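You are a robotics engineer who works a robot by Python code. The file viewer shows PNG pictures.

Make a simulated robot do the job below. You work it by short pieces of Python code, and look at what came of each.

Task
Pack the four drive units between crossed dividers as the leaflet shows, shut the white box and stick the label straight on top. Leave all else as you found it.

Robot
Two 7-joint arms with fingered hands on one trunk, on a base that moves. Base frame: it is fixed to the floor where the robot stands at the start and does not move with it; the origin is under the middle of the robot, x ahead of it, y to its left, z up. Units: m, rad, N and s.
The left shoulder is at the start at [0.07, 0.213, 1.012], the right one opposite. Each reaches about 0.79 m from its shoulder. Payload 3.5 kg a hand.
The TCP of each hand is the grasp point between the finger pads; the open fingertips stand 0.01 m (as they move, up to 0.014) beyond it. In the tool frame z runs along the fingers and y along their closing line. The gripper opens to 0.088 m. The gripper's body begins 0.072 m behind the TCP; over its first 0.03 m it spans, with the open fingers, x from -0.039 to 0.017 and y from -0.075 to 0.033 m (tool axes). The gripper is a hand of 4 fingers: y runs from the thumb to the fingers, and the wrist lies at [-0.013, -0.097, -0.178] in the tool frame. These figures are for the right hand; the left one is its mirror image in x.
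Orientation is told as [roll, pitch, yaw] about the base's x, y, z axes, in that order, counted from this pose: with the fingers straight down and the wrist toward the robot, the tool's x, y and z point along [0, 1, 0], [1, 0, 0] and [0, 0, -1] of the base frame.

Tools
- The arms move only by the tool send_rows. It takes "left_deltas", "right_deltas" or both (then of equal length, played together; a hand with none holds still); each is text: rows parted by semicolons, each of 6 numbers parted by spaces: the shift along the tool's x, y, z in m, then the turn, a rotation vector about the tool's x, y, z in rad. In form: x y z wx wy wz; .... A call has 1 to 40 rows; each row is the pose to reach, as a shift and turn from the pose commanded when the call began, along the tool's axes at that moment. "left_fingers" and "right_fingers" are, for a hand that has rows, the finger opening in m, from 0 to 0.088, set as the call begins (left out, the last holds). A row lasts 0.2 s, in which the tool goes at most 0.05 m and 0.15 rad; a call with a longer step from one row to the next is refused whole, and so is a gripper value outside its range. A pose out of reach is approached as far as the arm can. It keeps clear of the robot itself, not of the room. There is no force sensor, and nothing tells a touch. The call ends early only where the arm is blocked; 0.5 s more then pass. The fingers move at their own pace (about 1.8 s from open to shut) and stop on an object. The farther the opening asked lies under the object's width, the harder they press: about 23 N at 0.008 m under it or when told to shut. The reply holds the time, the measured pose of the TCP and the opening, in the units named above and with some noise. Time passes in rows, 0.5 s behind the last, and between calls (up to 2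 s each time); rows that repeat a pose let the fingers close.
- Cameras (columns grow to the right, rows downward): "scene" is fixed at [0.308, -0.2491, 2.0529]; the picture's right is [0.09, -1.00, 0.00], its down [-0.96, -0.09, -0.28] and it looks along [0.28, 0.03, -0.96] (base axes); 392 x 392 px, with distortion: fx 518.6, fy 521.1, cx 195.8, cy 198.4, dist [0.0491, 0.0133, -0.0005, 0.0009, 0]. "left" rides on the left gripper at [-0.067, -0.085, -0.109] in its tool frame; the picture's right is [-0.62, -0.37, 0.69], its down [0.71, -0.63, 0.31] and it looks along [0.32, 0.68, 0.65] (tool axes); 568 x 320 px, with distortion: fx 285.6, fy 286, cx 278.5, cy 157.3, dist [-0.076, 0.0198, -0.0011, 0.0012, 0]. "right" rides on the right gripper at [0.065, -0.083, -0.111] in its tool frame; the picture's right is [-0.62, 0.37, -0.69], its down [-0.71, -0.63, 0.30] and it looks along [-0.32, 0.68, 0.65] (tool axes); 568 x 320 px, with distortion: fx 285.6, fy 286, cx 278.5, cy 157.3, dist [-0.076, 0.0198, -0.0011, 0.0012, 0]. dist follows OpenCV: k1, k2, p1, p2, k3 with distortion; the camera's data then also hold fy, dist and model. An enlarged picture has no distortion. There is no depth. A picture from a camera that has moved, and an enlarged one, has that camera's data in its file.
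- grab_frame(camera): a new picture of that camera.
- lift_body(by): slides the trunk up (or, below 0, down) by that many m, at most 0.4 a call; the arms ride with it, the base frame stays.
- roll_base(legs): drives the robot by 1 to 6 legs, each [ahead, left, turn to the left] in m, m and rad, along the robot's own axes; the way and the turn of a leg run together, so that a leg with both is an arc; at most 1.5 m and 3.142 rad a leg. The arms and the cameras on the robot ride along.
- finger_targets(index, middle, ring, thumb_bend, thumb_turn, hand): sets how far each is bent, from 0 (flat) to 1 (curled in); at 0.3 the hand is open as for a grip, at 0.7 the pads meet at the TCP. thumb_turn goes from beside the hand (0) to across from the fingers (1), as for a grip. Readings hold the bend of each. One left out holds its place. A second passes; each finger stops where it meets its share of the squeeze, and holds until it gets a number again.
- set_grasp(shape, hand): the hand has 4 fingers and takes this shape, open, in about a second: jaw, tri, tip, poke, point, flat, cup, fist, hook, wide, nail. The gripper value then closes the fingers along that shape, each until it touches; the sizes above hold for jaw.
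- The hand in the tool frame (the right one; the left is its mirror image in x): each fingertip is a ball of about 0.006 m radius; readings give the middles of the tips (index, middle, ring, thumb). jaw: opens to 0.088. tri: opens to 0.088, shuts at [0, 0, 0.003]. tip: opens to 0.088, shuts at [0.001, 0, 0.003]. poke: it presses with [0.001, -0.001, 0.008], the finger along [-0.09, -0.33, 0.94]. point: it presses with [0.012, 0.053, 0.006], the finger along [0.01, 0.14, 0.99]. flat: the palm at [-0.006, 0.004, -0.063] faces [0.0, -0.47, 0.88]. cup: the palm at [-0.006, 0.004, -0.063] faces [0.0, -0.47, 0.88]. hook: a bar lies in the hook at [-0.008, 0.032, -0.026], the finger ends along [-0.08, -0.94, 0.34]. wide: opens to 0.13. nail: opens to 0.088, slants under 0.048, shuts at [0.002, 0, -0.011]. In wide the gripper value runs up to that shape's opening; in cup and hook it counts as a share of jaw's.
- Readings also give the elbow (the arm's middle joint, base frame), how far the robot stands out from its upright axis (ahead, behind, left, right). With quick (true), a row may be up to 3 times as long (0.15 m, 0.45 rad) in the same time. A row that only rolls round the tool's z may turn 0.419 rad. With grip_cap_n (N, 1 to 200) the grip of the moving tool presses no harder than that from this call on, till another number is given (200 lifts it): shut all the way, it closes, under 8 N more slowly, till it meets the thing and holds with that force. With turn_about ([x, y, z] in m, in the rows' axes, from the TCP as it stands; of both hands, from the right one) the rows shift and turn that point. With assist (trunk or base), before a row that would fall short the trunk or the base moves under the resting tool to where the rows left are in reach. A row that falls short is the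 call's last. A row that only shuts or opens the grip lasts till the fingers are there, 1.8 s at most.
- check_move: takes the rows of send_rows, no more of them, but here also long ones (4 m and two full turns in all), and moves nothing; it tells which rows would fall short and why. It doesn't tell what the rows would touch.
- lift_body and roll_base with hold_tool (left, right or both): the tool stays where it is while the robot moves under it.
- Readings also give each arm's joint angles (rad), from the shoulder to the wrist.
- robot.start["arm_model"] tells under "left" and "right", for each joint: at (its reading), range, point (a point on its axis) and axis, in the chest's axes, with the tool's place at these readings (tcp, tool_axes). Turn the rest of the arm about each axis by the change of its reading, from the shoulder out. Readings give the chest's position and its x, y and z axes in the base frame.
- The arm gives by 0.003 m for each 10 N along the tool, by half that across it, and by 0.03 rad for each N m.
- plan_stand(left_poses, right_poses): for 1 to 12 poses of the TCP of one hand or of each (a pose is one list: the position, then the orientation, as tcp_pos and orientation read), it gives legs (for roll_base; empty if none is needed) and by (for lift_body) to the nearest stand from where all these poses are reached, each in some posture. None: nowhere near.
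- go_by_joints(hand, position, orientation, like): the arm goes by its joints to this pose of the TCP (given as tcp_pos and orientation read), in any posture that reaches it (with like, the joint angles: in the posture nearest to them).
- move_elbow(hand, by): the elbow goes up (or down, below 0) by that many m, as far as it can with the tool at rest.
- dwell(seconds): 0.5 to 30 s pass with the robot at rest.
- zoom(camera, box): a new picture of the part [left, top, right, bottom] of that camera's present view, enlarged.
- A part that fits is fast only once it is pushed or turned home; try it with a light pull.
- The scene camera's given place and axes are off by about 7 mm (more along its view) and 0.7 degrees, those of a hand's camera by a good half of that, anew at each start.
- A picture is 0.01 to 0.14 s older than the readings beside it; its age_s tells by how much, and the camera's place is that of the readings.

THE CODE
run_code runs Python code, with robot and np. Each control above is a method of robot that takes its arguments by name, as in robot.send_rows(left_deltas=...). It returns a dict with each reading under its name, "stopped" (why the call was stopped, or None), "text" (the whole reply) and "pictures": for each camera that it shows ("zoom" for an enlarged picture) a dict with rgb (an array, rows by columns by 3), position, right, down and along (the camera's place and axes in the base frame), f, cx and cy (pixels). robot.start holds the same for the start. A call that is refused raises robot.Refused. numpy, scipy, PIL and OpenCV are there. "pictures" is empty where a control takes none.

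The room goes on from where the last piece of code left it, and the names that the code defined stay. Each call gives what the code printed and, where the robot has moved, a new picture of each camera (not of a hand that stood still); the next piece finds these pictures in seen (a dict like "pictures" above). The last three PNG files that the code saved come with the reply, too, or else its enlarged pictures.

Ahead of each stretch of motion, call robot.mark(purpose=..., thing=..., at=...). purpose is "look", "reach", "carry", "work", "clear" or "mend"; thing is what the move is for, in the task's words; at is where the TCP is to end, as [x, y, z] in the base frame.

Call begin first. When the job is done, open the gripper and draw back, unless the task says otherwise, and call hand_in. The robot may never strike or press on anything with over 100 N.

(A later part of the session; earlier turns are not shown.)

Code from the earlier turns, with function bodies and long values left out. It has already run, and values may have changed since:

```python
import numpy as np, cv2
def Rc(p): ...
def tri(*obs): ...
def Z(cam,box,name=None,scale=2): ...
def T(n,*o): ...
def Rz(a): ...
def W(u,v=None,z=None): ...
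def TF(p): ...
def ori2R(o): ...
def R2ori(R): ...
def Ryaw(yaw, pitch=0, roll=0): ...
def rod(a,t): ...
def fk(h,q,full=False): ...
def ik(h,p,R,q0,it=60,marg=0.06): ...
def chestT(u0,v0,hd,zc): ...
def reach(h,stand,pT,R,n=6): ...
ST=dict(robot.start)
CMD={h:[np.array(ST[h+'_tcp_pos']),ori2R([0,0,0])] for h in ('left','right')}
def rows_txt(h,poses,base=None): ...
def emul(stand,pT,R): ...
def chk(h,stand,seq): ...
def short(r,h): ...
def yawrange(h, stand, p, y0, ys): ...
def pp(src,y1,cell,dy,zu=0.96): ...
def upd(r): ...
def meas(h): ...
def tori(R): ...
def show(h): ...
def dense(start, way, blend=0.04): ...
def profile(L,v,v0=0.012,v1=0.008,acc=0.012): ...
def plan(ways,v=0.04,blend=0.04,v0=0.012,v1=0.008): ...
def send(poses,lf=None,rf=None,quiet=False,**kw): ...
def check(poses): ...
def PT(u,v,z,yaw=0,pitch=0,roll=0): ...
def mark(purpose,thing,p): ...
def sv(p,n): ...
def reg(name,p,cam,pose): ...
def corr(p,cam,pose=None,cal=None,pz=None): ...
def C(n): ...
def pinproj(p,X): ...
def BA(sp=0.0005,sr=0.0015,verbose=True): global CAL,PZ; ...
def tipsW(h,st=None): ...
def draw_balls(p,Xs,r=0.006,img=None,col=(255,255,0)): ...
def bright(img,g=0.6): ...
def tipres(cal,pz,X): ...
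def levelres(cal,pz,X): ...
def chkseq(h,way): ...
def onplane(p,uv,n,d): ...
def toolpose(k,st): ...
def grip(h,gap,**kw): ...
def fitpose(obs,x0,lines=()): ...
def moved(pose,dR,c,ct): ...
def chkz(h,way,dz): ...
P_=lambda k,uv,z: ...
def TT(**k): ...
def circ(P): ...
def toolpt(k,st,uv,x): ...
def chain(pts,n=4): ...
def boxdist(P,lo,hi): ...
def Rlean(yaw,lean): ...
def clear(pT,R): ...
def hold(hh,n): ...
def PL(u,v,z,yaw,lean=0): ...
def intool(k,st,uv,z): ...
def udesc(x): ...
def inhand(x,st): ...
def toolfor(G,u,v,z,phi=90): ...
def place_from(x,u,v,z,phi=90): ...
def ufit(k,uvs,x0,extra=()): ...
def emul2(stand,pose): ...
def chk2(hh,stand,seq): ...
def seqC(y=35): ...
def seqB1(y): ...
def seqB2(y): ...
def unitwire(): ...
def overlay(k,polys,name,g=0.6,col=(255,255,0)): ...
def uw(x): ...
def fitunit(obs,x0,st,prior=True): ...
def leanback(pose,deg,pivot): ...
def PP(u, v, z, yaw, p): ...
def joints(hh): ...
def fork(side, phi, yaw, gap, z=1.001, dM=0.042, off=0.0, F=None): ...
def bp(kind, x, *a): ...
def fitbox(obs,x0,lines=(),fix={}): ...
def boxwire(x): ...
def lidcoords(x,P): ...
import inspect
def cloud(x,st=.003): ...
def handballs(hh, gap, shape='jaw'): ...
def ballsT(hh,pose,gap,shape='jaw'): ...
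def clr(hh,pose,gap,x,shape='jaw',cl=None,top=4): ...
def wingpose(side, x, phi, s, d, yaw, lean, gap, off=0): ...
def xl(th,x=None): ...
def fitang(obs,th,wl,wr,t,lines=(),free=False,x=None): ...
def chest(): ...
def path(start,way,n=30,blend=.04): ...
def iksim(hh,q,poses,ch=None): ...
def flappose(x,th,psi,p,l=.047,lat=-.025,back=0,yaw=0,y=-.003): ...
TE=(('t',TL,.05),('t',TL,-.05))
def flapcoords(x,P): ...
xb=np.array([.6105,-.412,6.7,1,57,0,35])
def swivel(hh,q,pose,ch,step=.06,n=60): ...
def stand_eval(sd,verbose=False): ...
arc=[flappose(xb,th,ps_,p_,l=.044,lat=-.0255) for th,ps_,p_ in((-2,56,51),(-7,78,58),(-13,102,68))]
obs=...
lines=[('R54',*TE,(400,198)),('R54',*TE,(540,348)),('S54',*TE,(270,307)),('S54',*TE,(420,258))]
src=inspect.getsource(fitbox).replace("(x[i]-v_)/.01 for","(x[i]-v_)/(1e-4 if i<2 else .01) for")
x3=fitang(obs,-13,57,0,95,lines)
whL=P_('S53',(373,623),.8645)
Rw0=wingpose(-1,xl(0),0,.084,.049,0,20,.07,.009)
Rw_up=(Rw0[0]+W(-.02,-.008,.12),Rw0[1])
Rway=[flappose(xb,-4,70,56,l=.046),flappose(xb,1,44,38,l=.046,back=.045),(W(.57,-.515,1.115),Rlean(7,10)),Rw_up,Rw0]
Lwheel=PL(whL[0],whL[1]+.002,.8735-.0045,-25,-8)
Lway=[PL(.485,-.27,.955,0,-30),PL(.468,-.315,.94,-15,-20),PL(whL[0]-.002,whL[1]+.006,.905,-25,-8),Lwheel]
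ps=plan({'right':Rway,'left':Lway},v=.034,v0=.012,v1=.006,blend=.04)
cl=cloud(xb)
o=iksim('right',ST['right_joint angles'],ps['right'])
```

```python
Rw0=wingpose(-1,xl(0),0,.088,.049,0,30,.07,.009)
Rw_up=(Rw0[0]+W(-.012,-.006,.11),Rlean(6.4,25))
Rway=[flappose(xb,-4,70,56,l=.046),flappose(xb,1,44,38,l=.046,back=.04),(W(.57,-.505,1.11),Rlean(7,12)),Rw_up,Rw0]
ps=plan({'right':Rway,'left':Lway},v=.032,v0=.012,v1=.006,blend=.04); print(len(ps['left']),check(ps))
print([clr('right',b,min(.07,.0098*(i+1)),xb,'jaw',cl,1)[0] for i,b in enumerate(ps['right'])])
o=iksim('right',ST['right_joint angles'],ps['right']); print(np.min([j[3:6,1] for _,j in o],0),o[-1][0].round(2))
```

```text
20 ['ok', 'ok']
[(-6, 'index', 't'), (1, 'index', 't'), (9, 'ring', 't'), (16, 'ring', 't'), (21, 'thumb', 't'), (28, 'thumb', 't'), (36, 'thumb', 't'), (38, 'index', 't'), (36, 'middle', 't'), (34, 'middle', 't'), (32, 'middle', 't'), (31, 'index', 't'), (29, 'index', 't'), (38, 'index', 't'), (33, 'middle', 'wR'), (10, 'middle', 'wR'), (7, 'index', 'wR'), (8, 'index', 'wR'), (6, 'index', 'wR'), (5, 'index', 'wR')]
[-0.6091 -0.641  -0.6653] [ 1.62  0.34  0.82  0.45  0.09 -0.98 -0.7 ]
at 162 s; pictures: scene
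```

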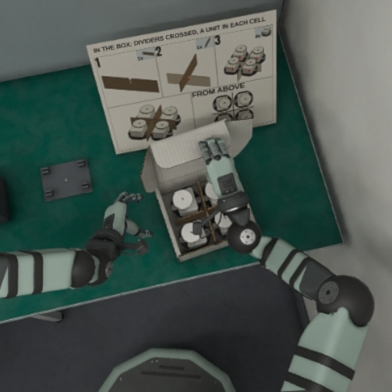

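```python
Rw0=wingpose(-1,xl(0),0,.088,.049,6,30,.07,.010)
Rw_up=(Rw0[0]+W(-.012,-.006,.11),Rlean(3,24))
Rway=[flappose(xb,-4,70,56,l=.046),flappose(xb,1,44,38,l=.046,back=.04),(W(.57,-.505,1.11),Rlean(6,12)),Rw_up,Rw0]
ps=plan({'right':Rway,'left':Lway},v=.032,v0=.012,v1=.006,blend=.04); ck=check(ps); print(len(ps['left']),ck)
print([clr('right',b,.07,xb,'jaw',cl,1)[0] for b in ps['right'][-7:]])
assert ck==['ok','ok']
mark('reach','white box: right lid wing, the left hand steadying the box',Rw0[0])
r=send(ps,lf=0.0,rf=.07,grip_cap_n=25)
print(joints('right')[3:6].round(3)); print(lidcoords(xb,TF(tipsW('right'))),TF(tipsW('left')))
reg('S55',Z('scene',[115,105,275,265],'s.png',2),'scene',None)
reg('L55',Z('left',[168,0,568,320],'l.png',2),'left','L55')
reg('R55',Z('right',[0,0,400,320],'r.png',2),'right','R55')
```

```text
20 ['ok', 'ok']
[(38, 'index', 't'), (31, 'middle', 'wR'), (8, 'middle', 'wR'), (7, 'middle', 'wR'), (7, 'index', 'wR'), (4, 'index', 'wR'), (3, 'index', 'wR')]
rows 20 clock 167.4
right T [ 0.6091 -0.5506  0.9601] rpy [30.   0.1  0.4] gap 0.0726 | err mm [3.4 0.4 0.5] deg [-0.   0.1  0.1] | elbow [ 0.238 -0.577  1.201] q [ 1.73  0.43  0.8   0.75  0.12 -0.74 -0.62]
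left T [ 0.4791 -0.3728  0.8729] rpy [ -8.4  -0.3 -25.1] gap 0.0002 | err mm [-0.2 -0.3  3.9] deg [-0.5 -0.2 -0.1] | elbow [ 0.372 -0.127  1.281] q [ 2.02 -0.14  0.7   1.69  0.54  0.32  0.14]
[[ 0.239 -0.578  1.198]
 [ 0.448 -0.633  1.14 ]
 [ 0.512 -0.648  1.11 ]]
[[ 0.087  -0.1355 -0.0231]
 [ 0.0804 -0.1475 -0.0212]
 [ 0.0752 -0.1606 -0.0193]
 [ 0.0872 -0.1319  0.0606]] [[ 0.4755 -0.3786  0.8719]
 [ 0.4762 -0.3623  0.8743]
 [ 0.4872 -0.3442  0.9237]
 [ 0.4837 -0.3745  0.8741]]
at 167 s; pictures: scene, right, left, s.png, l.png, r.png
```

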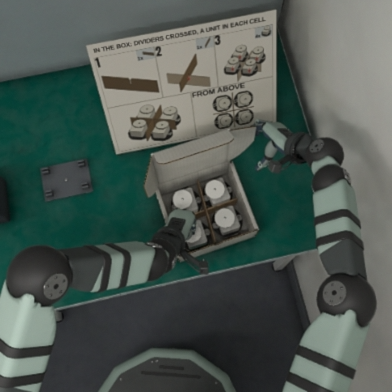

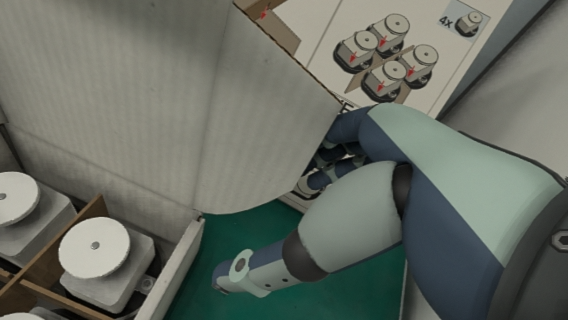

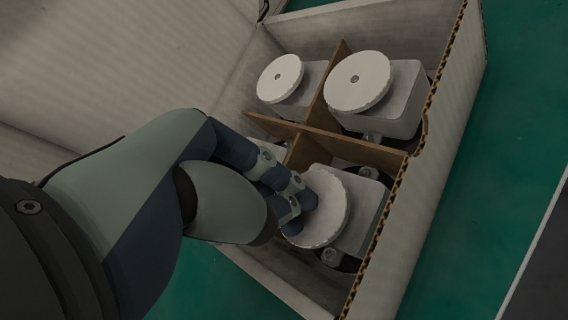

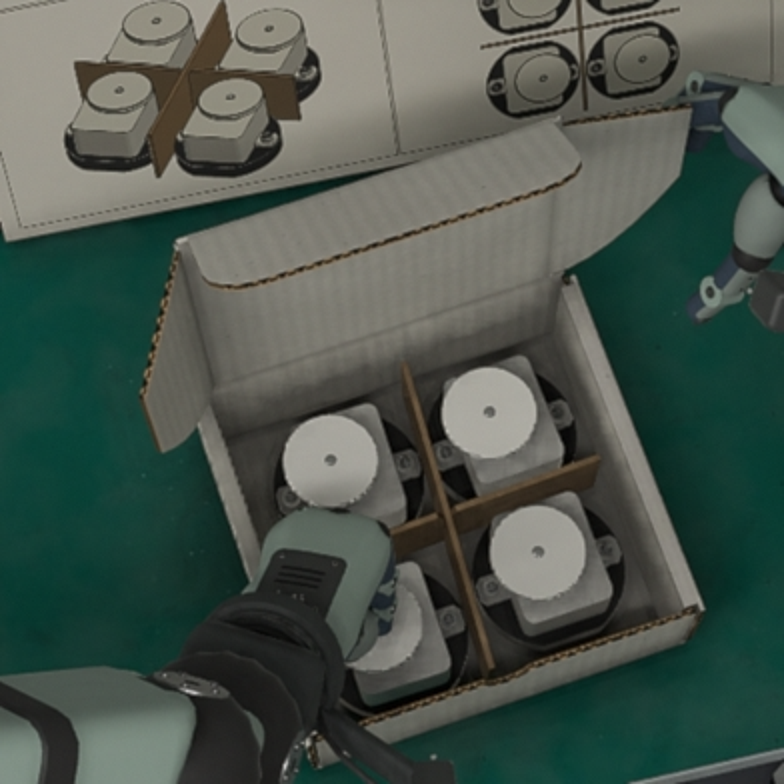

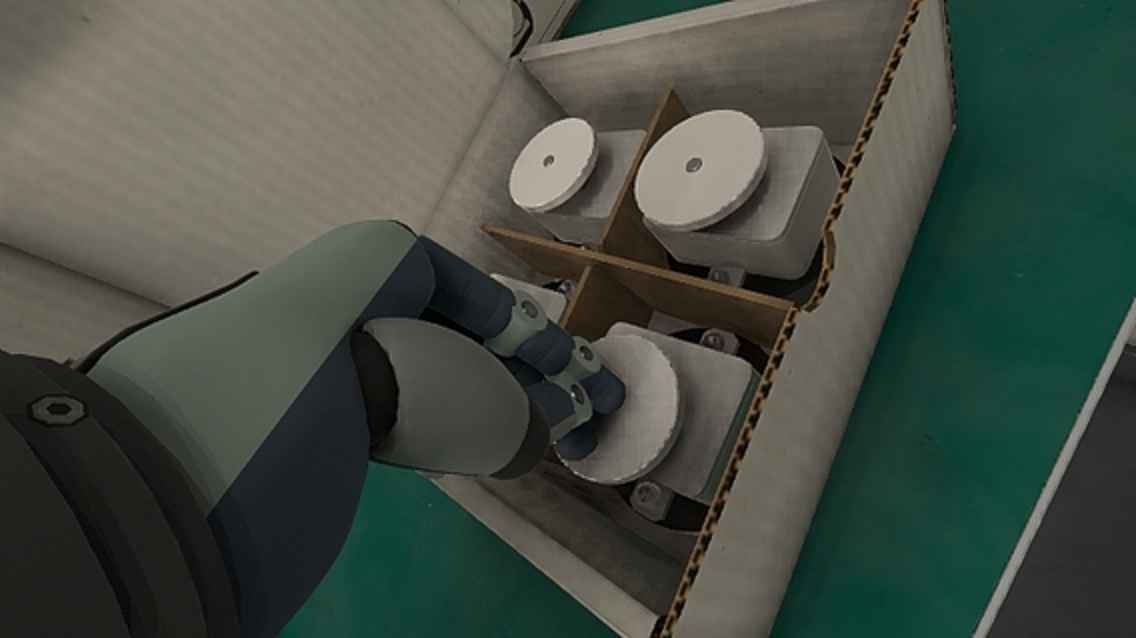

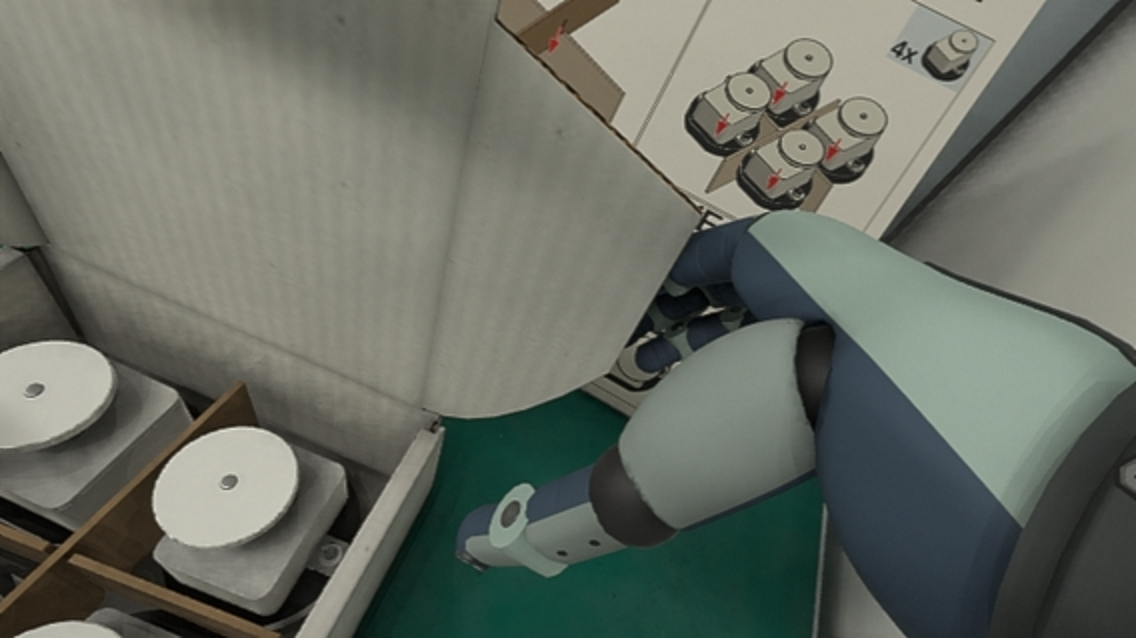

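```python
obs=[('S55','lidL',(176,243)),('S55','lidR',(561,119)),('S55','wLt',(142,398)),('S55','wLc',(162,451)),('S55','wRt',(692,104)),('S55','FRt',(704,607)),('S55','FRb',(690,641)),('S55','BRt',(576,277)),('S55','FLb',(319,768)),('R55','wRt',(702,215)),('R55','wRc',(606,373)),('R55','BRt',(444,428))]
lines=[('S55',*TE,(270,280)),('S55',*TE,(500,205))]
x3=fitang(obs,-5,57,0,50,lines,free=True)
print(lidcoords(x3,TF(tipsW('right')))); overlay('S55',boxwire(x3),'s.png',.9); overlay('R55',boxwire(x3)[:5],'r.png',.9)
```

```text
res [ 1. -1. -1. -2. -0.  2. -1.  6. -2. -1.  1.  0. -4. -1. -1. -2. -2.  0.  1.  1.  4.  1. -0.  3. -0.  0.]
hinge 0.6144 -0.4110 yaw 6.4 | lid -4.7 wL 55.6 wR -0.9 tuck 49.8
[[ 0.0889 -0.1363 -0.0136]
 [ 0.0821 -0.1483 -0.0124]
 [ 0.0767 -0.1614 -0.0111]
 [ 0.0806 -0.1327  0.0697]]
at 167 s; pictures: s.png, r.png
```

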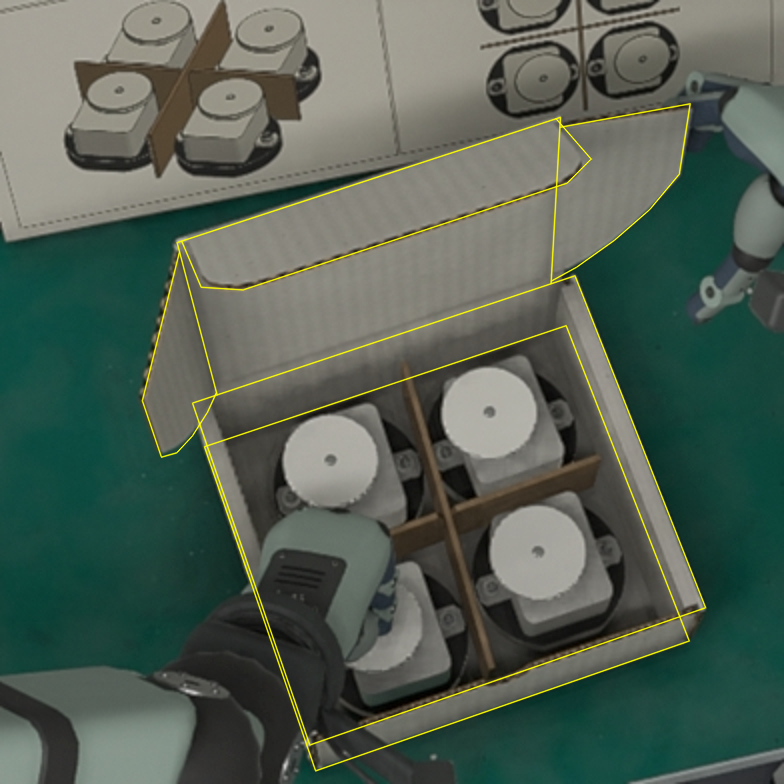

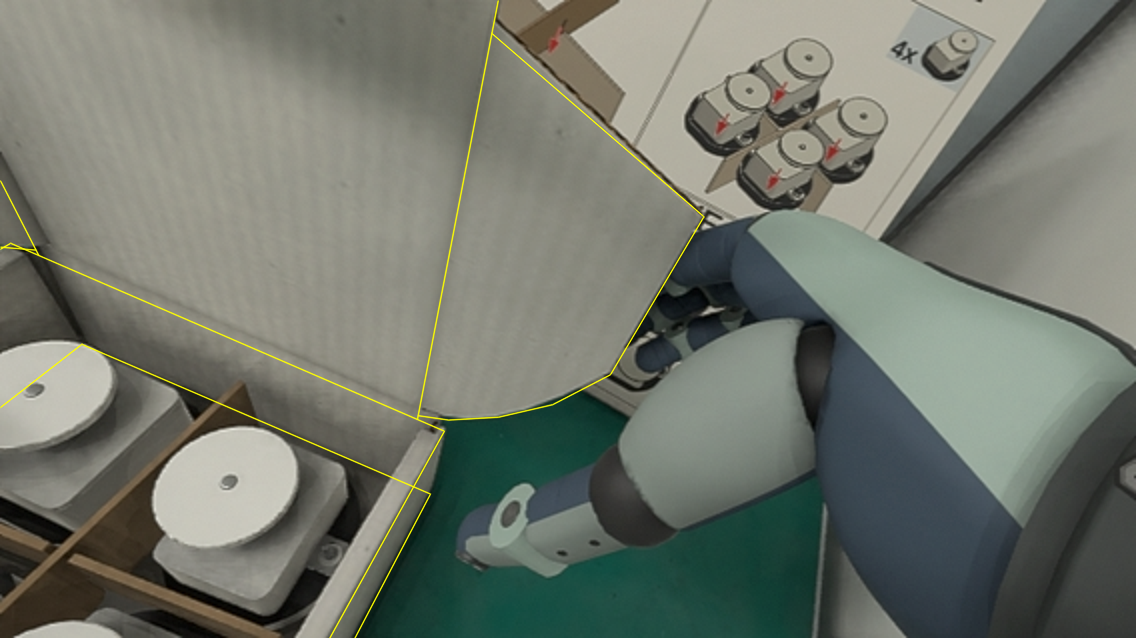

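```python
xb=x3.copy()
WP=((-4.5,0,.105,.047,29),(8,8,.11,.047,28),(18,25,.11,.047,27),(21,45,.11,.047,26),(20,68,.11,.047,25),(16,89,.11,.046,25))
way=[wingpose(-1,xl(th),ph,s,d,4,ln,.07) for th,ph,s,d,ln in WP]
for w_,(th,ph,*_) in zip(way,WP):
    x_=xl(th+4); x_[5]=ph; c_=cloud(x_); print([c for c in clr('right',w_,.07,x_,cl=c_,top=9) if c[2]!='wR' or c[1] in('palm','thumb')][:2],[c for c in clr('left',meas('left'),0,x_,'tri',c_,top=12) if c[2]!='box'][:2])
ps=plan({'right':way},v=.016,v0=.008,v1=.006,blend=.012); ck=check(ps); print(len(ps['right']),ck)
o=iksim('right',ST['right_joint angles'],ps['right']); print(np.min([j[3:6,1] for _,j in o],0),o[-1][0].round(2))
```

```text
[(17, 'palm', 'wR'), (43, 'index', 'lid')] [(51, 'palm', 'wL'), (52, 'ring', 'wL')]
[(26, 'palm', 'wR'), (42, 'index', 'lid')] [(37, 'palm', 'wL'), (42, 'wrist', 'wL')]
[(35, 'palm', 'wR'), (40, 'index', 'lid')] [(21, 'wrist', 'wL'), (26, 'palm', 'wL')]
[(37, 'index', 'lid'), (38, 'palm', 'wR')] [(17, 'wrist', 'wL'), (22, 'palm', 'wL')]
[(31, 'index', 'lid'), (35, 'palm', 'wR')] [(18, 'wrist', 'wL'), (24, 'palm', 'wL')]
[(21, 'index', 'lid'), (26, 'index', 't')] [(25, 'wrist', 'wL'), (28, 'palm', 'wL')]
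10 ['ok']
[-0.6355 -0.6449 -0.652 ] [ 2.06  0.72  0.67  1.51  0.21 -0.36 -0.72]
at 167 s; pictures: scene
```

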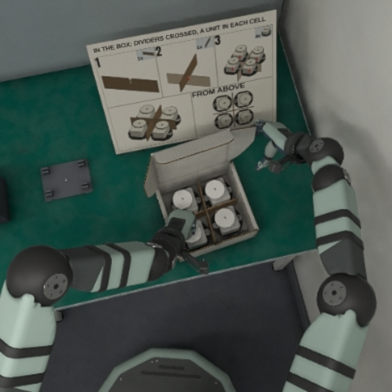

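```python
mark('work','white box: fold the right lid wing in',way[-1][0])
r=send(ps); show('left')
print(joints('right')[3:6].round(3))
reg('S56',Z('scene',[115,105,275,265],'s.png',2),'scene',None)
reg('L56',Z('left',[168,0,568,320],'l.png',2),'left','L56')
reg('R56',Z('right',[0,0,400,320],'r.png',2),'right','R56')
```

```text
rows 10 clock 170.5
right T [ 0.5105 -0.5196  0.9653] rpy [25.  -0.1  2.4] gap 0.0705 | err mm [-0.2  1.7  0. ] deg [ 0.  -0.1  0. ] | elbow [ 0.158 -0.634  1.259] q [ 2.06  0.73  0.7   1.53  0.24 -0.34 -0.72]
left T [ 0.4794 -0.3723  0.8707] rpy [ -8.2  -0.1 -25.1] gap 0.0002 | err mm [0.1 0.2 1.7] deg [-0.2  0.  -0.1] | elbow [ 0.367 -0.124  1.276] q [ 2.02 -0.13  0.7   1.7   0.54  0.32  0.14]
[[ 0.158 -0.637  1.258]
 [ 0.361 -0.615  1.167]
 [ 0.417 -0.609  1.121]]
at 171 s; pictures: scene, right, s.png, l.png, r.png
```

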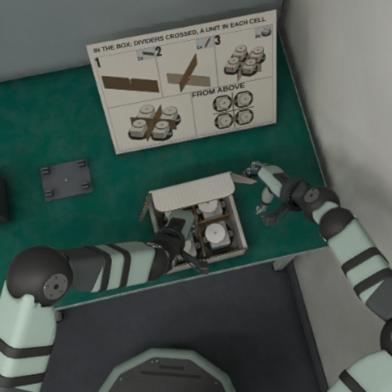

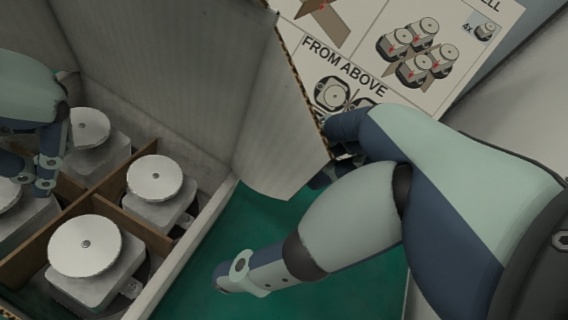

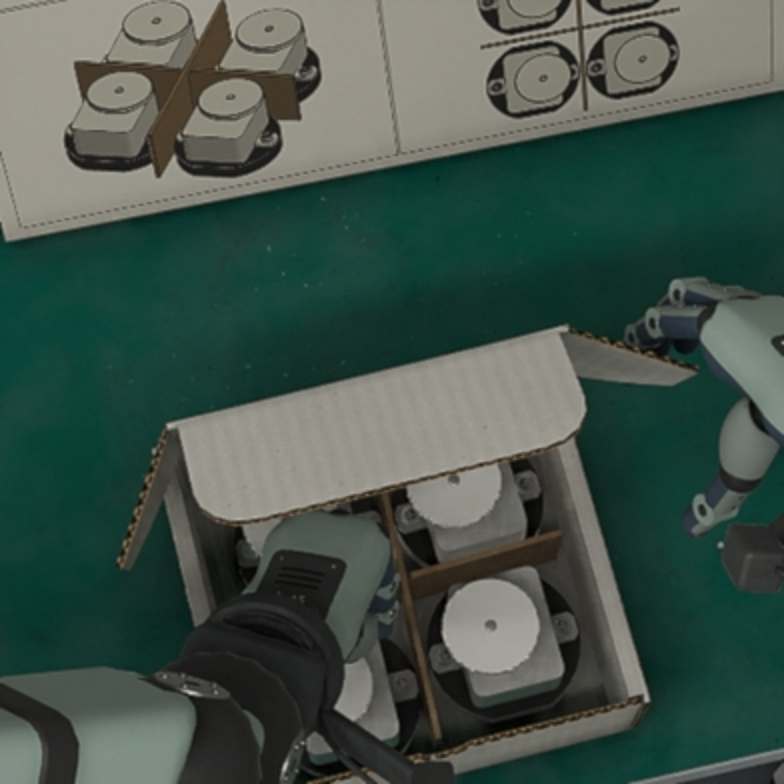

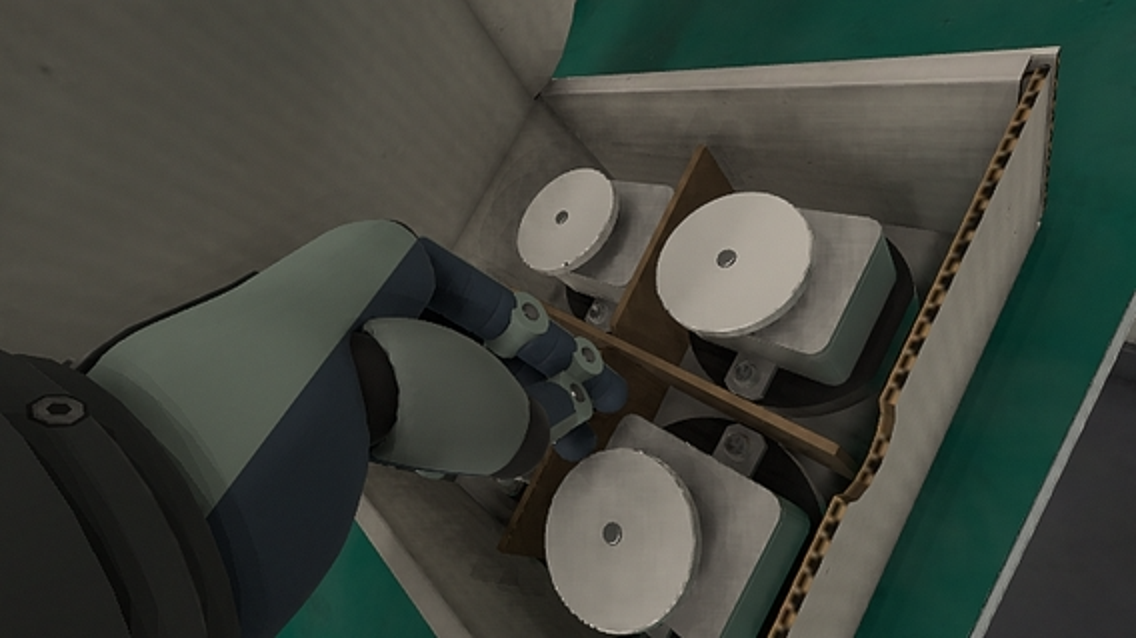

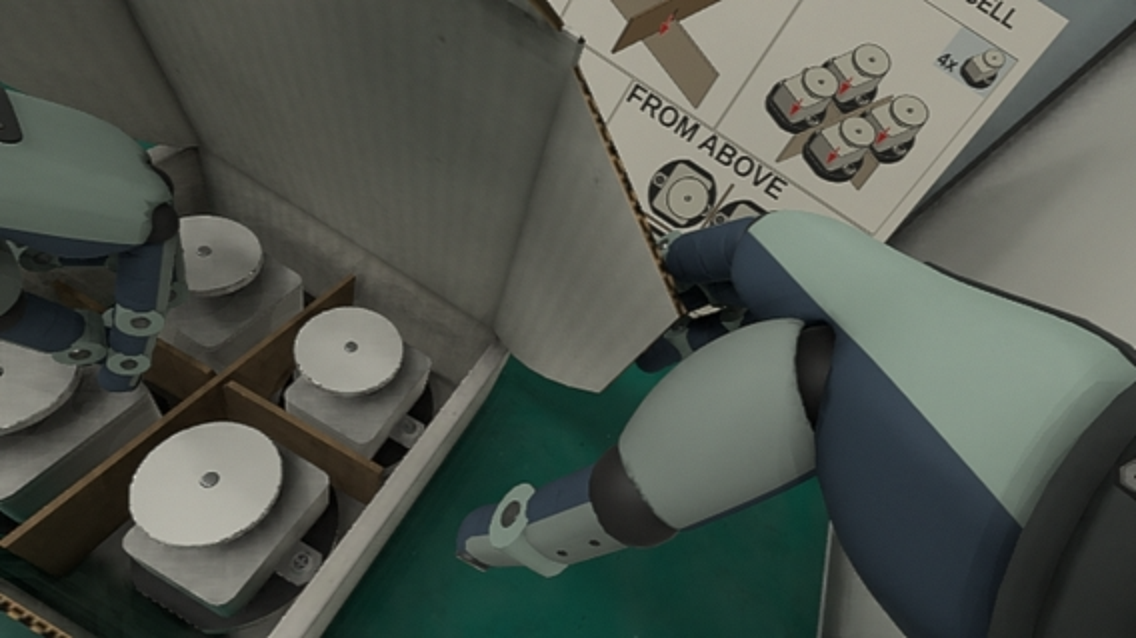

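```python
reg('S56b',Z('scene',[105,125,265,285],'s0.png',2),'scene',None)
obs=[('S56','lidL',(167,425)),('S56','lidR',(569,326)),('S56','wLt',(120,568)),('S56','wRt',(698,370)),('S56','wRc',(672,386)),('S56','FRt',(650,698)),('S56','FRb',(638,727)),('R56','wRt',(683,315)),('R56','wRc',(598,393)),('R56','lidR',(584,39)),('L56','FRt',(1060,47))]
lines=[('S56',*TE,(270,518)),('S56',*TE,(500,460))]
x0=xb.copy(); x0[:3]=(.585,-.39,3)
x3=fitang(obs,12,56,33,50,lines,free=True,x=x0)
print(lidcoords(x3,TF(tipsW('right')))); overlay('S56b',boxwire(x3),'s.png',.9); overlay('R56',boxwire(x3)[:5],'r.png',.9)
print([bp('b',x3,-.1765,s*.0985,0) for s in(1,-1)],TF(tipsW('left')),ST['left_fingertips'],ST['right_fingertips'])
```

```text
res [  0.  -0.  -1.  -1.   0.  -1.  -0.   0.   1.  -3.   1.   6.  -2.   4.  -2.   2.   2.  -0.  -1.  -1.  -1. -10.   0.  -0.]
hinge 0.5847 -0.3888 yaw 1.6 | lid 13.6 wL 56.5 wR 29.2 tuck 48.5
[[ 0.099  -0.1219  0.0153]
 [ 0.093  -0.1347  0.0156]
 [ 0.089  -0.1483  0.0168]
 [ 0.1169 -0.1283  0.0954]]
[array([ 0.4055, -0.2954,  0.872 ]), array([ 0.4111, -0.4923,  0.872 ])] [[ 0.4748 -0.378   0.8699]
 [ 0.4765 -0.3618  0.8721]
 [ 0.4876 -0.3439  0.9217]
 [ 0.4835 -0.3736  0.872 ]] [[-0.0069, -0.0017, 0.0018], [0.008, -0.0071, -0.0026], [0.0216, -0.0045, -0.0546], [0.0004, 0.0043, -0.0014]] [[0.0053, 0.0398, 0.0033], [-0.0088, 0.0407, 0.0033], [-0.0229, 0.0403, 0.0013], [-0.0001, -0.0424, 0.0023]]
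at 171 s; pictures: s0.png, s.png, r.png
```

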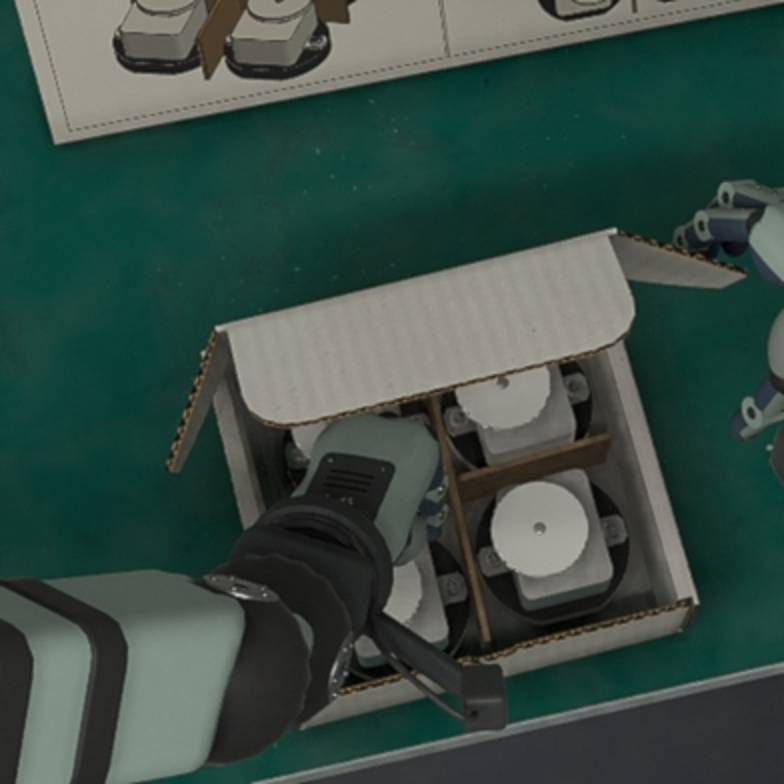

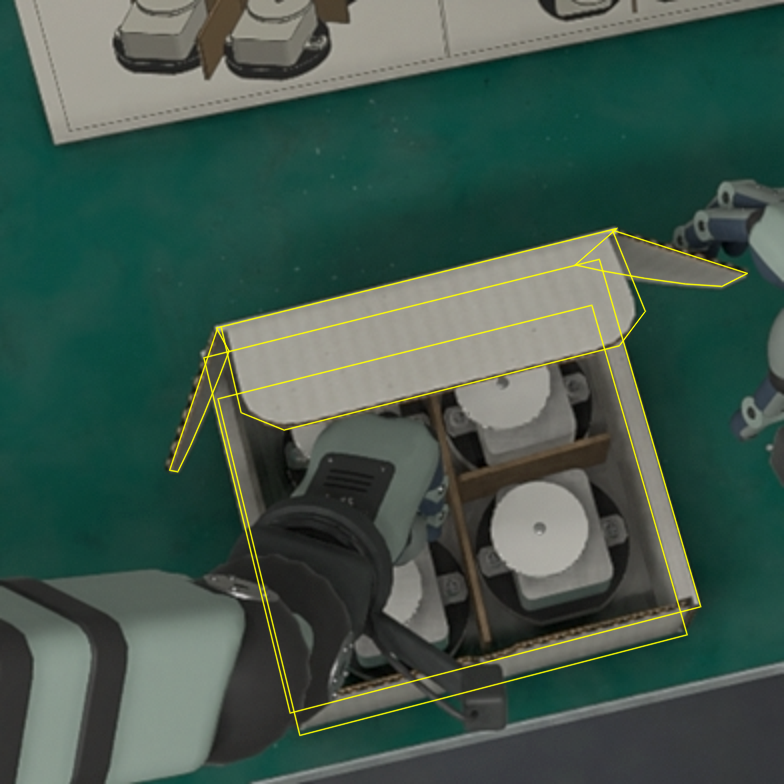

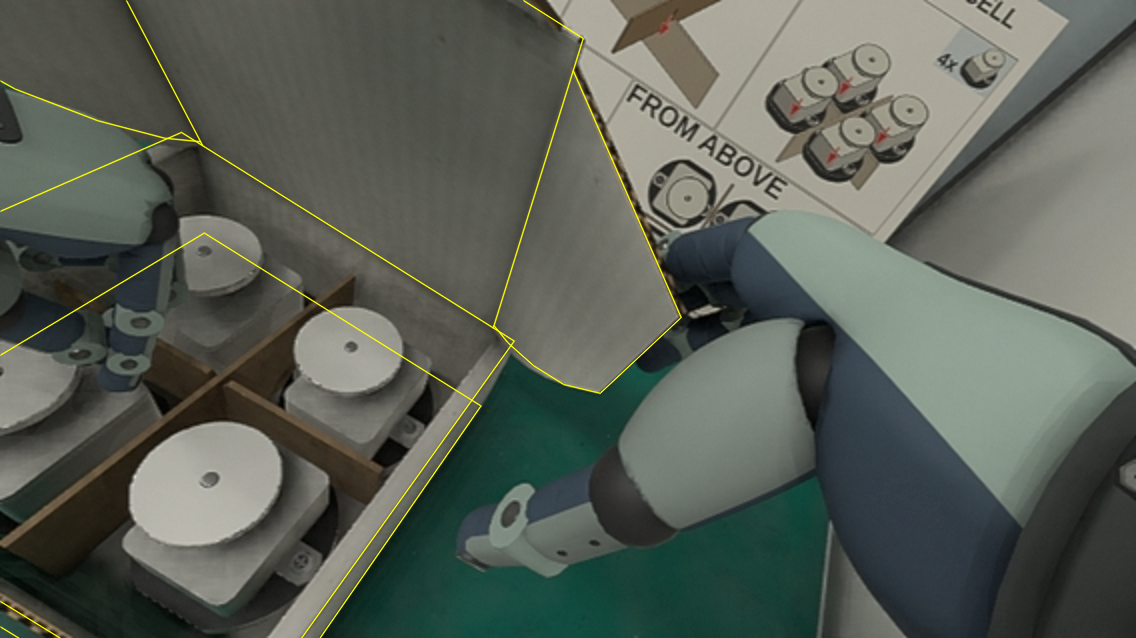

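```python
xb=x3.copy()
whL=P_('L56',(612,533),.8645); print(whL,P_('R56',(210,479),.8645),P_('S56',(490,625),.8645))
c=TF(CMD['left'][0]); 
Lwheel=PL(whL[0]+.001,whL[1]+.001,.8625,-25,-5)
Lway=[PL(c[0]-.004,c[1]+.003,.880,-25,-8),PL(whL[0]+.002,whL[1],.881,-25,-5),Lwheel]
ps=plan({'left':Lway},v=.014,v0=.008,v1=.005,blend=.008); ck=check(ps); print(len(ps['left']),ck,clr('left',Lwheel,0,xb,'tri'))
assert ck==['ok']
mark('mend','white box: steady it firmly on the front-left drive unit',Lwheel[0])
r=send(ps); print(TF(tipsW('left')),ST['left_fingertips'])
reg('S57',Z('scene',[105,125,265,285],'s.png',2),'scene',None)
reg('L57',Z('left',[168,0,568,320],'l.png',2),'left','L57')
reg('R57',Z('right',[0,0,400,320],'r.png',2),'right','R57')
```

```text
[ 0.4525 -0.3464  0.8645] [ 0.4668 -0.4297  0.8645] [ 0.4659 -0.4283  0.8645]
6 ['ok'] [(19, 'thumb', 'box'), (33, 'ring', 'box'), (39, 'middle', 'box'), (43, 'index', 'box')]
rows 6 clock 172.0
left T [ 0.455  -0.3457  0.8729] rpy [ -5.3  -0.9 -25. ] gap 0.0002 | err mm [ 1.5 -0.3 10.4] deg [-0.6 -0.7  0. ] | elbow [ 0.362 -0.127  1.293] q [ 2.07 -0.14  0.7   1.84  0.61  0.4   0.23]
[[ 0.4503 -0.3504  0.8725]
 [ 0.452  -0.3353  0.8746]
 [ 0.4614 -0.3194  0.9252]
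 [ 0.4591 -0.347   0.8743]] [[-0.0062, -0.0023, 0.0009], [0.008, -0.0071, -0.0026], [0.0216, -0.0045, -0.0546], [0.0004, 0.0043, -0.0014]]
at 172 s; pictures: scene, left, s.png, l.png, r.png
```

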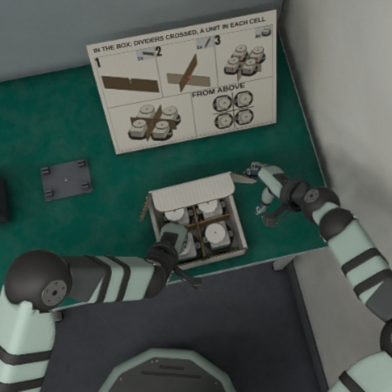

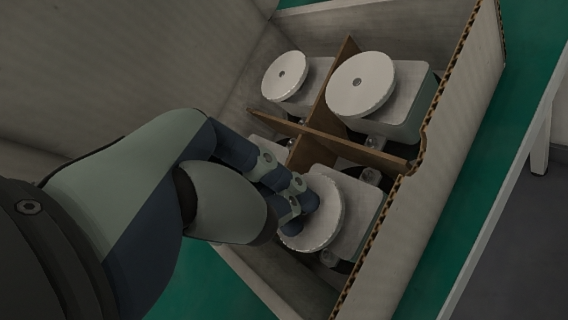

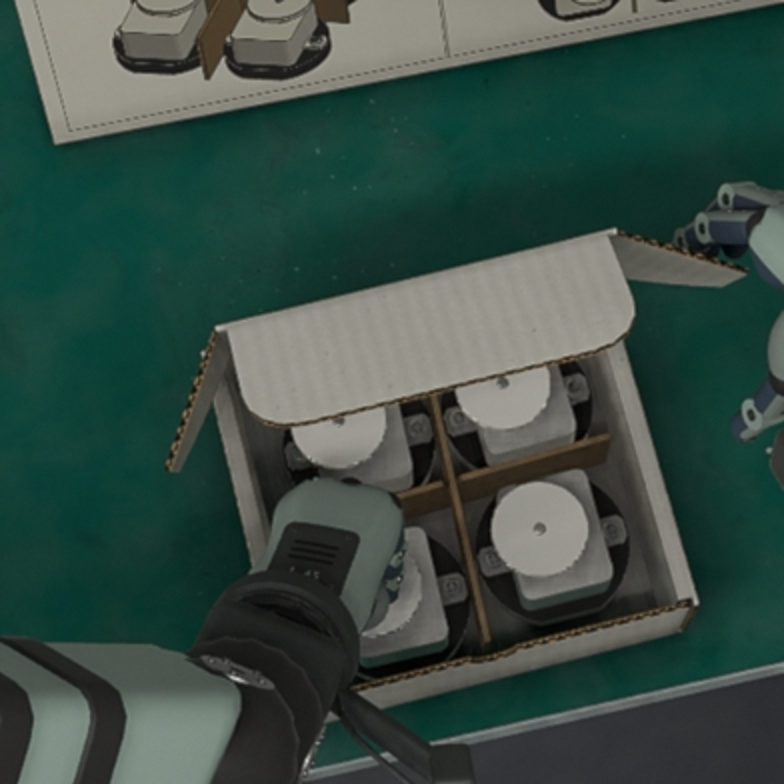

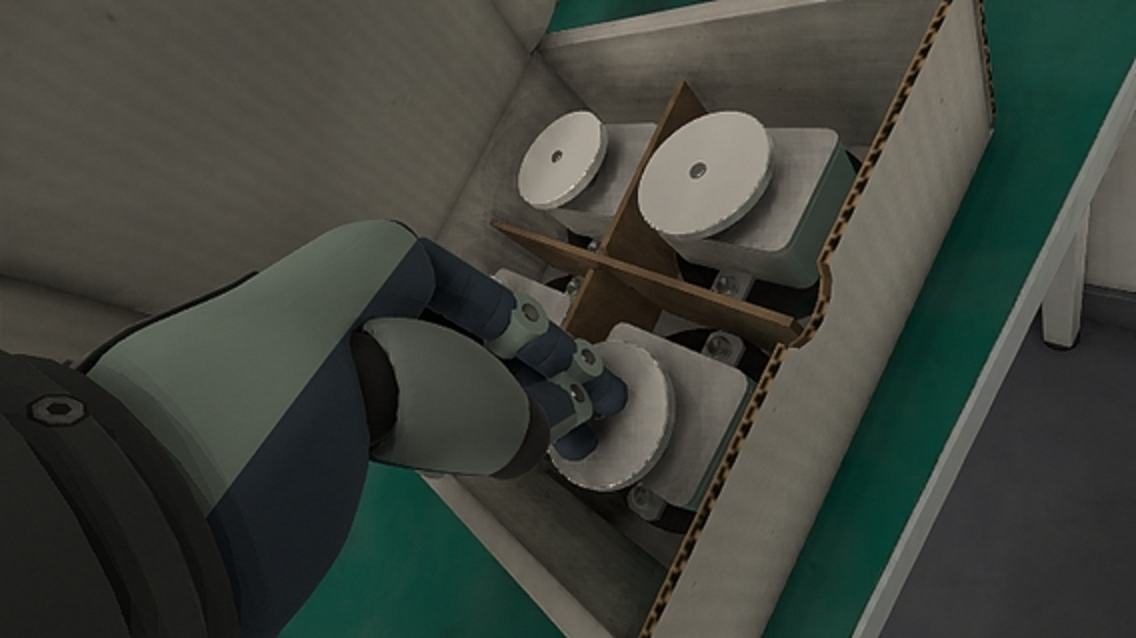

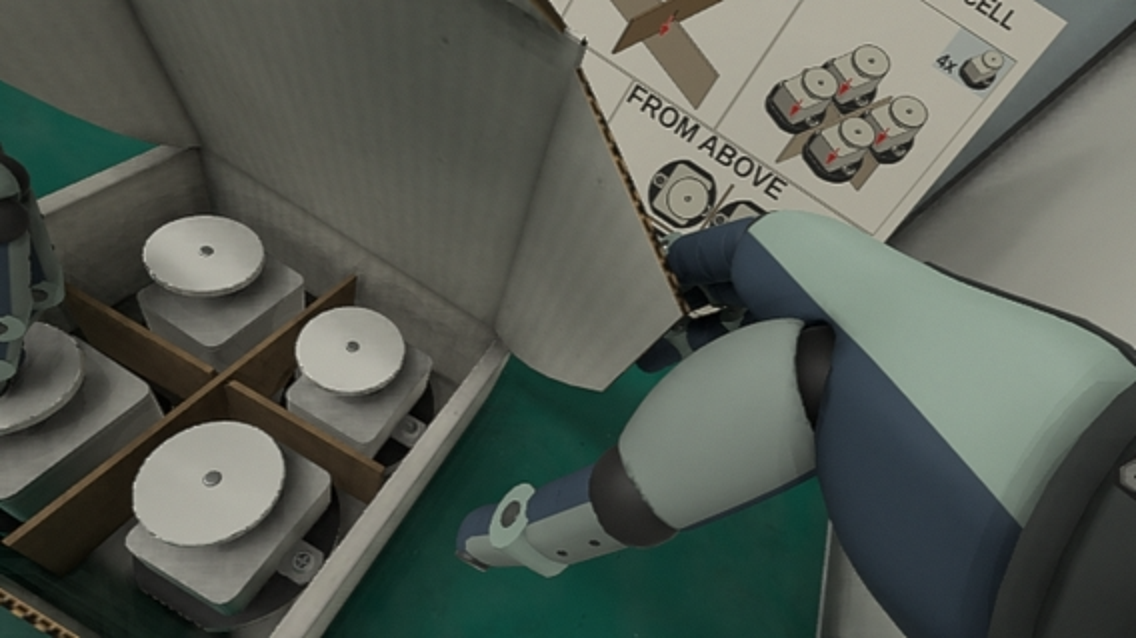

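```python
WP=((15,45,.10,.042,25),(16,66,.10,.045,25))
way=[wingpose(-1,xl(th),ph,s,d,0,ln,.07) for th,ph,s,d,ln in WP]
ps=plan({'right':way},v=.01,v0=.006,v1=.006,blend=.012); ck=check(ps); print(len(ps['right']),ck); assert ck==['ok']
mark('work','white box: fold the right lid wing in',way[-1][0])
r=send(ps); show('left'); print(joints('right')[3:6].round(3))
reg('S58',Z('scene',[105,125,265,285],'s.png',2),'scene',None)
reg('R58',Z('right',[0,0,400,320],'r.png',2),'right','R58')
```

```text
4 ['ok']
rows 4 clock 173.3
right T [ 0.4848 -0.5101  0.9574] rpy [24.9 -0.2  1.3] gap 0.0723 | err mm [ 1.3 -0.5 -0.4] deg [-0.1 -0.2 -0.3] | elbow [ 0.137 -0.645  1.261] q [ 2.1   0.79  0.68  1.67  0.24 -0.24 -0.72]
left T [ 0.4554 -0.3466  0.8724] rpy [ -5.3  -0.9 -25. ] gap 0.0002 | err mm [ 1.8 -1.1  9.9] deg [-0.6 -0.7  0. ] | elbow [ 0.365 -0.125  1.287] q [ 2.07 -0.14  0.7   1.84  0.61  0.39  0.22]
[[ 0.138 -0.645  1.261]
 [ 0.336 -0.608  1.162]
 [ 0.388 -0.598  1.114]]
at 174 s; pictures: scene, right, s.png, r.png
```

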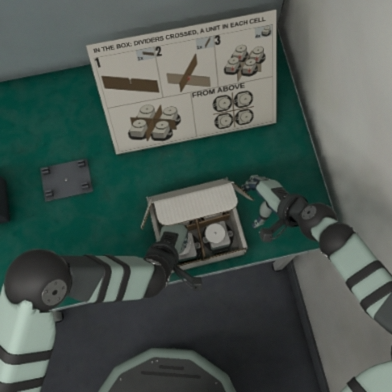

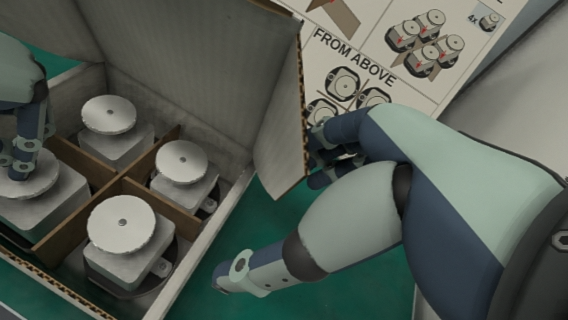

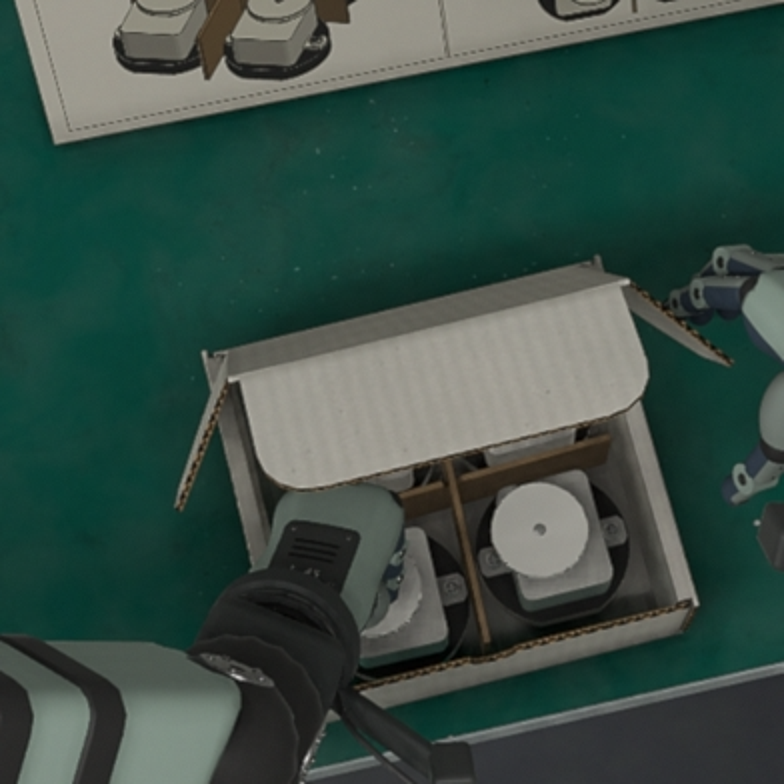

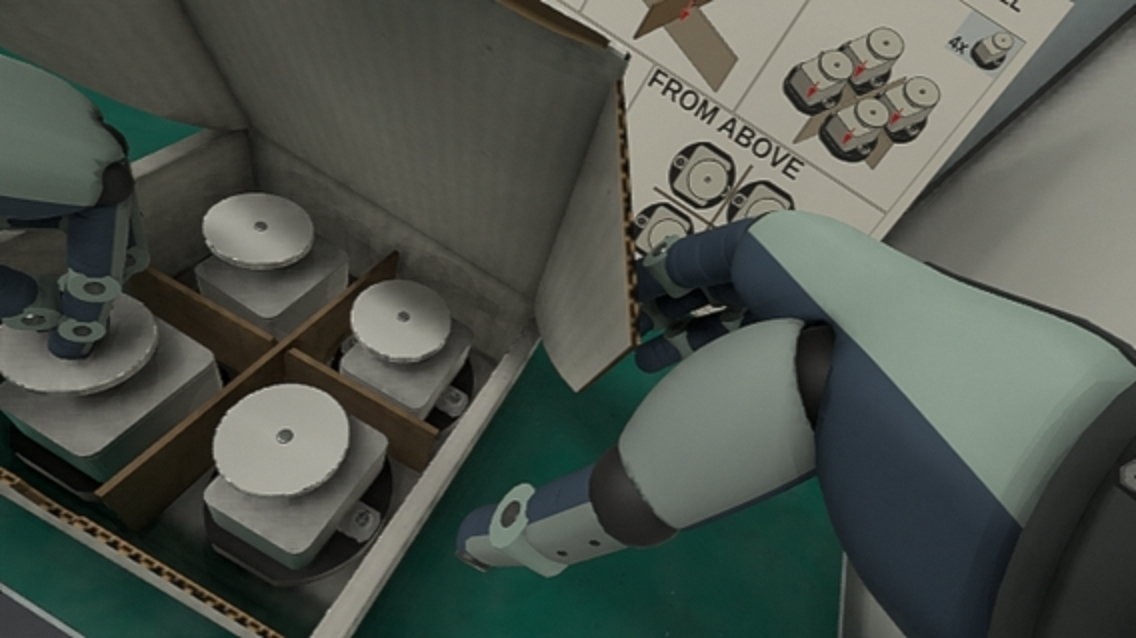

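```python
def wingcoords(side,x,P):
    k='wL' if side>0 else 'wR'; o=bp(k,x,0,0); S=bp(k,x,1,0)-o; e=bp(k,x,0,1)-o; n=np.cross(e,S)*side; return np.array([(P-o)@S,(P-o)@e,(P-o)@n]).T
obs=[('S58','lidL',(228,381)),('S58','lidR',(630,280)),('S58','wLt',(179,510)),('S58','wRt',(731,365)),('S58','BLt',(202,351)),('S58','BRt',(601,255)),('S58','FRt',(699,602)),('R58','wRt',(636,345)),('R58','wRc',(577,392)),('R58','lidR',(629,56))]
lines=[('S58',*TE,(300,488)),('S58',*TE,(560,425))]
x3=fitang(obs,21,56,48,50,lines,free=True)
print(wingcoords(-1,x3,TF(tipsW('right'))),ST['right_fingertips'])
```

```text
res [ 0. -2. -2. -1.  0. -1. -4.  0.  0.  3. -3.  1. -1.  1. -0.  3.  4. -0.  0.  2. -1.  1.]
hinge 0.5865 -0.3885 yaw 1.6 | lid 21.6 wL 56.4 wR 52.7 tuck 44.3
[[ 0.1013  0.0386  0.0056]
 [ 0.0971  0.0485  0.0127]
 [ 0.0934  0.0582  0.0224]
 [ 0.1316  0.1039 -0.0394]] [[0.004, 0.0424, 0.0034], [-0.0088, 0.0407, 0.0033], [-0.0229, 0.0403, 0.0013], [-0.0001, -0.0424, 0.0023]]
at 174 s; pictures: none, as the robot has not moved
```

```python
xb=x3.copy()
WP=((21,72,.101,.041,25),(19,92,.101,.043,25),(17,110,.101,.046,26))
way=[wingpose(-1,xl(th),ph,s,d,0,ln,.07,-.001) for th,ph,s,d,ln in WP]
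for w_,(th,ph,*_) in zip(way,WP):
    x_=xl(th+3); x_[5]=ph; c_=cloud(x_); A,ra,_=ballsT('left',meas('left'),0,'tri');B,rb,_=ballsT('right',w_,.07)
    print([c for c in clr('right',w_,.07,x_,cl=c_,top=12) if c[2]!='wR' or c[1] in('palm','thumb')][:3],(np.linalg.norm(A[:,None]-B,axis=2)-ra[:,None]-rb).min().round(3))
ps=plan({'right':way},v=.012,v0=.006,v1=.006,blend=.012); ck=check(ps); print(len(ps['right']),ck); assert ck==['ok']
mark('work','white box: set the crease of the right lid wing',way[-1][0])
r=send(ps); print(joints('right')[3:6].round(3))
reg('S59',Z('scene',[105,125,265,285],'s.png',2),'scene',None)
reg('R59',Z('right',[0,0,400,320],'r.png',2),'right','R59')
```

```text
[(24, 'index', 'lid'), (29, 'palm', 'wR'), (36, 'middle', 'lid')] 0.128
[(18, 'index', 'lid'), (24, 'palm', 'wR'), (27, 'index', 't')] 0.114
[(15, 'index', 'lid'), (19, 'middle', 'lid'), (20, 'index', 't')] 0.101
4 ['ok']
rows 4 clock 174.9
right T [ 0.4779 -0.4732  0.9546] rpy [26.1 -0.1  1.5] gap 0.0715 | err mm [ 2.5  1.6 -0.8] deg [ 0.1 -0.1 -0.1] | elbow [ 0.143 -0.64   1.262] q [ 2.09  0.77  0.7   1.77  0.24 -0.15 -0.66]
[[ 0.142 -0.641  1.263]
 [ 0.331 -0.581  1.159]
 [ 0.381 -0.563  1.11 ]]
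at 175 s; pictures: scene, right, s.png, r.png
```

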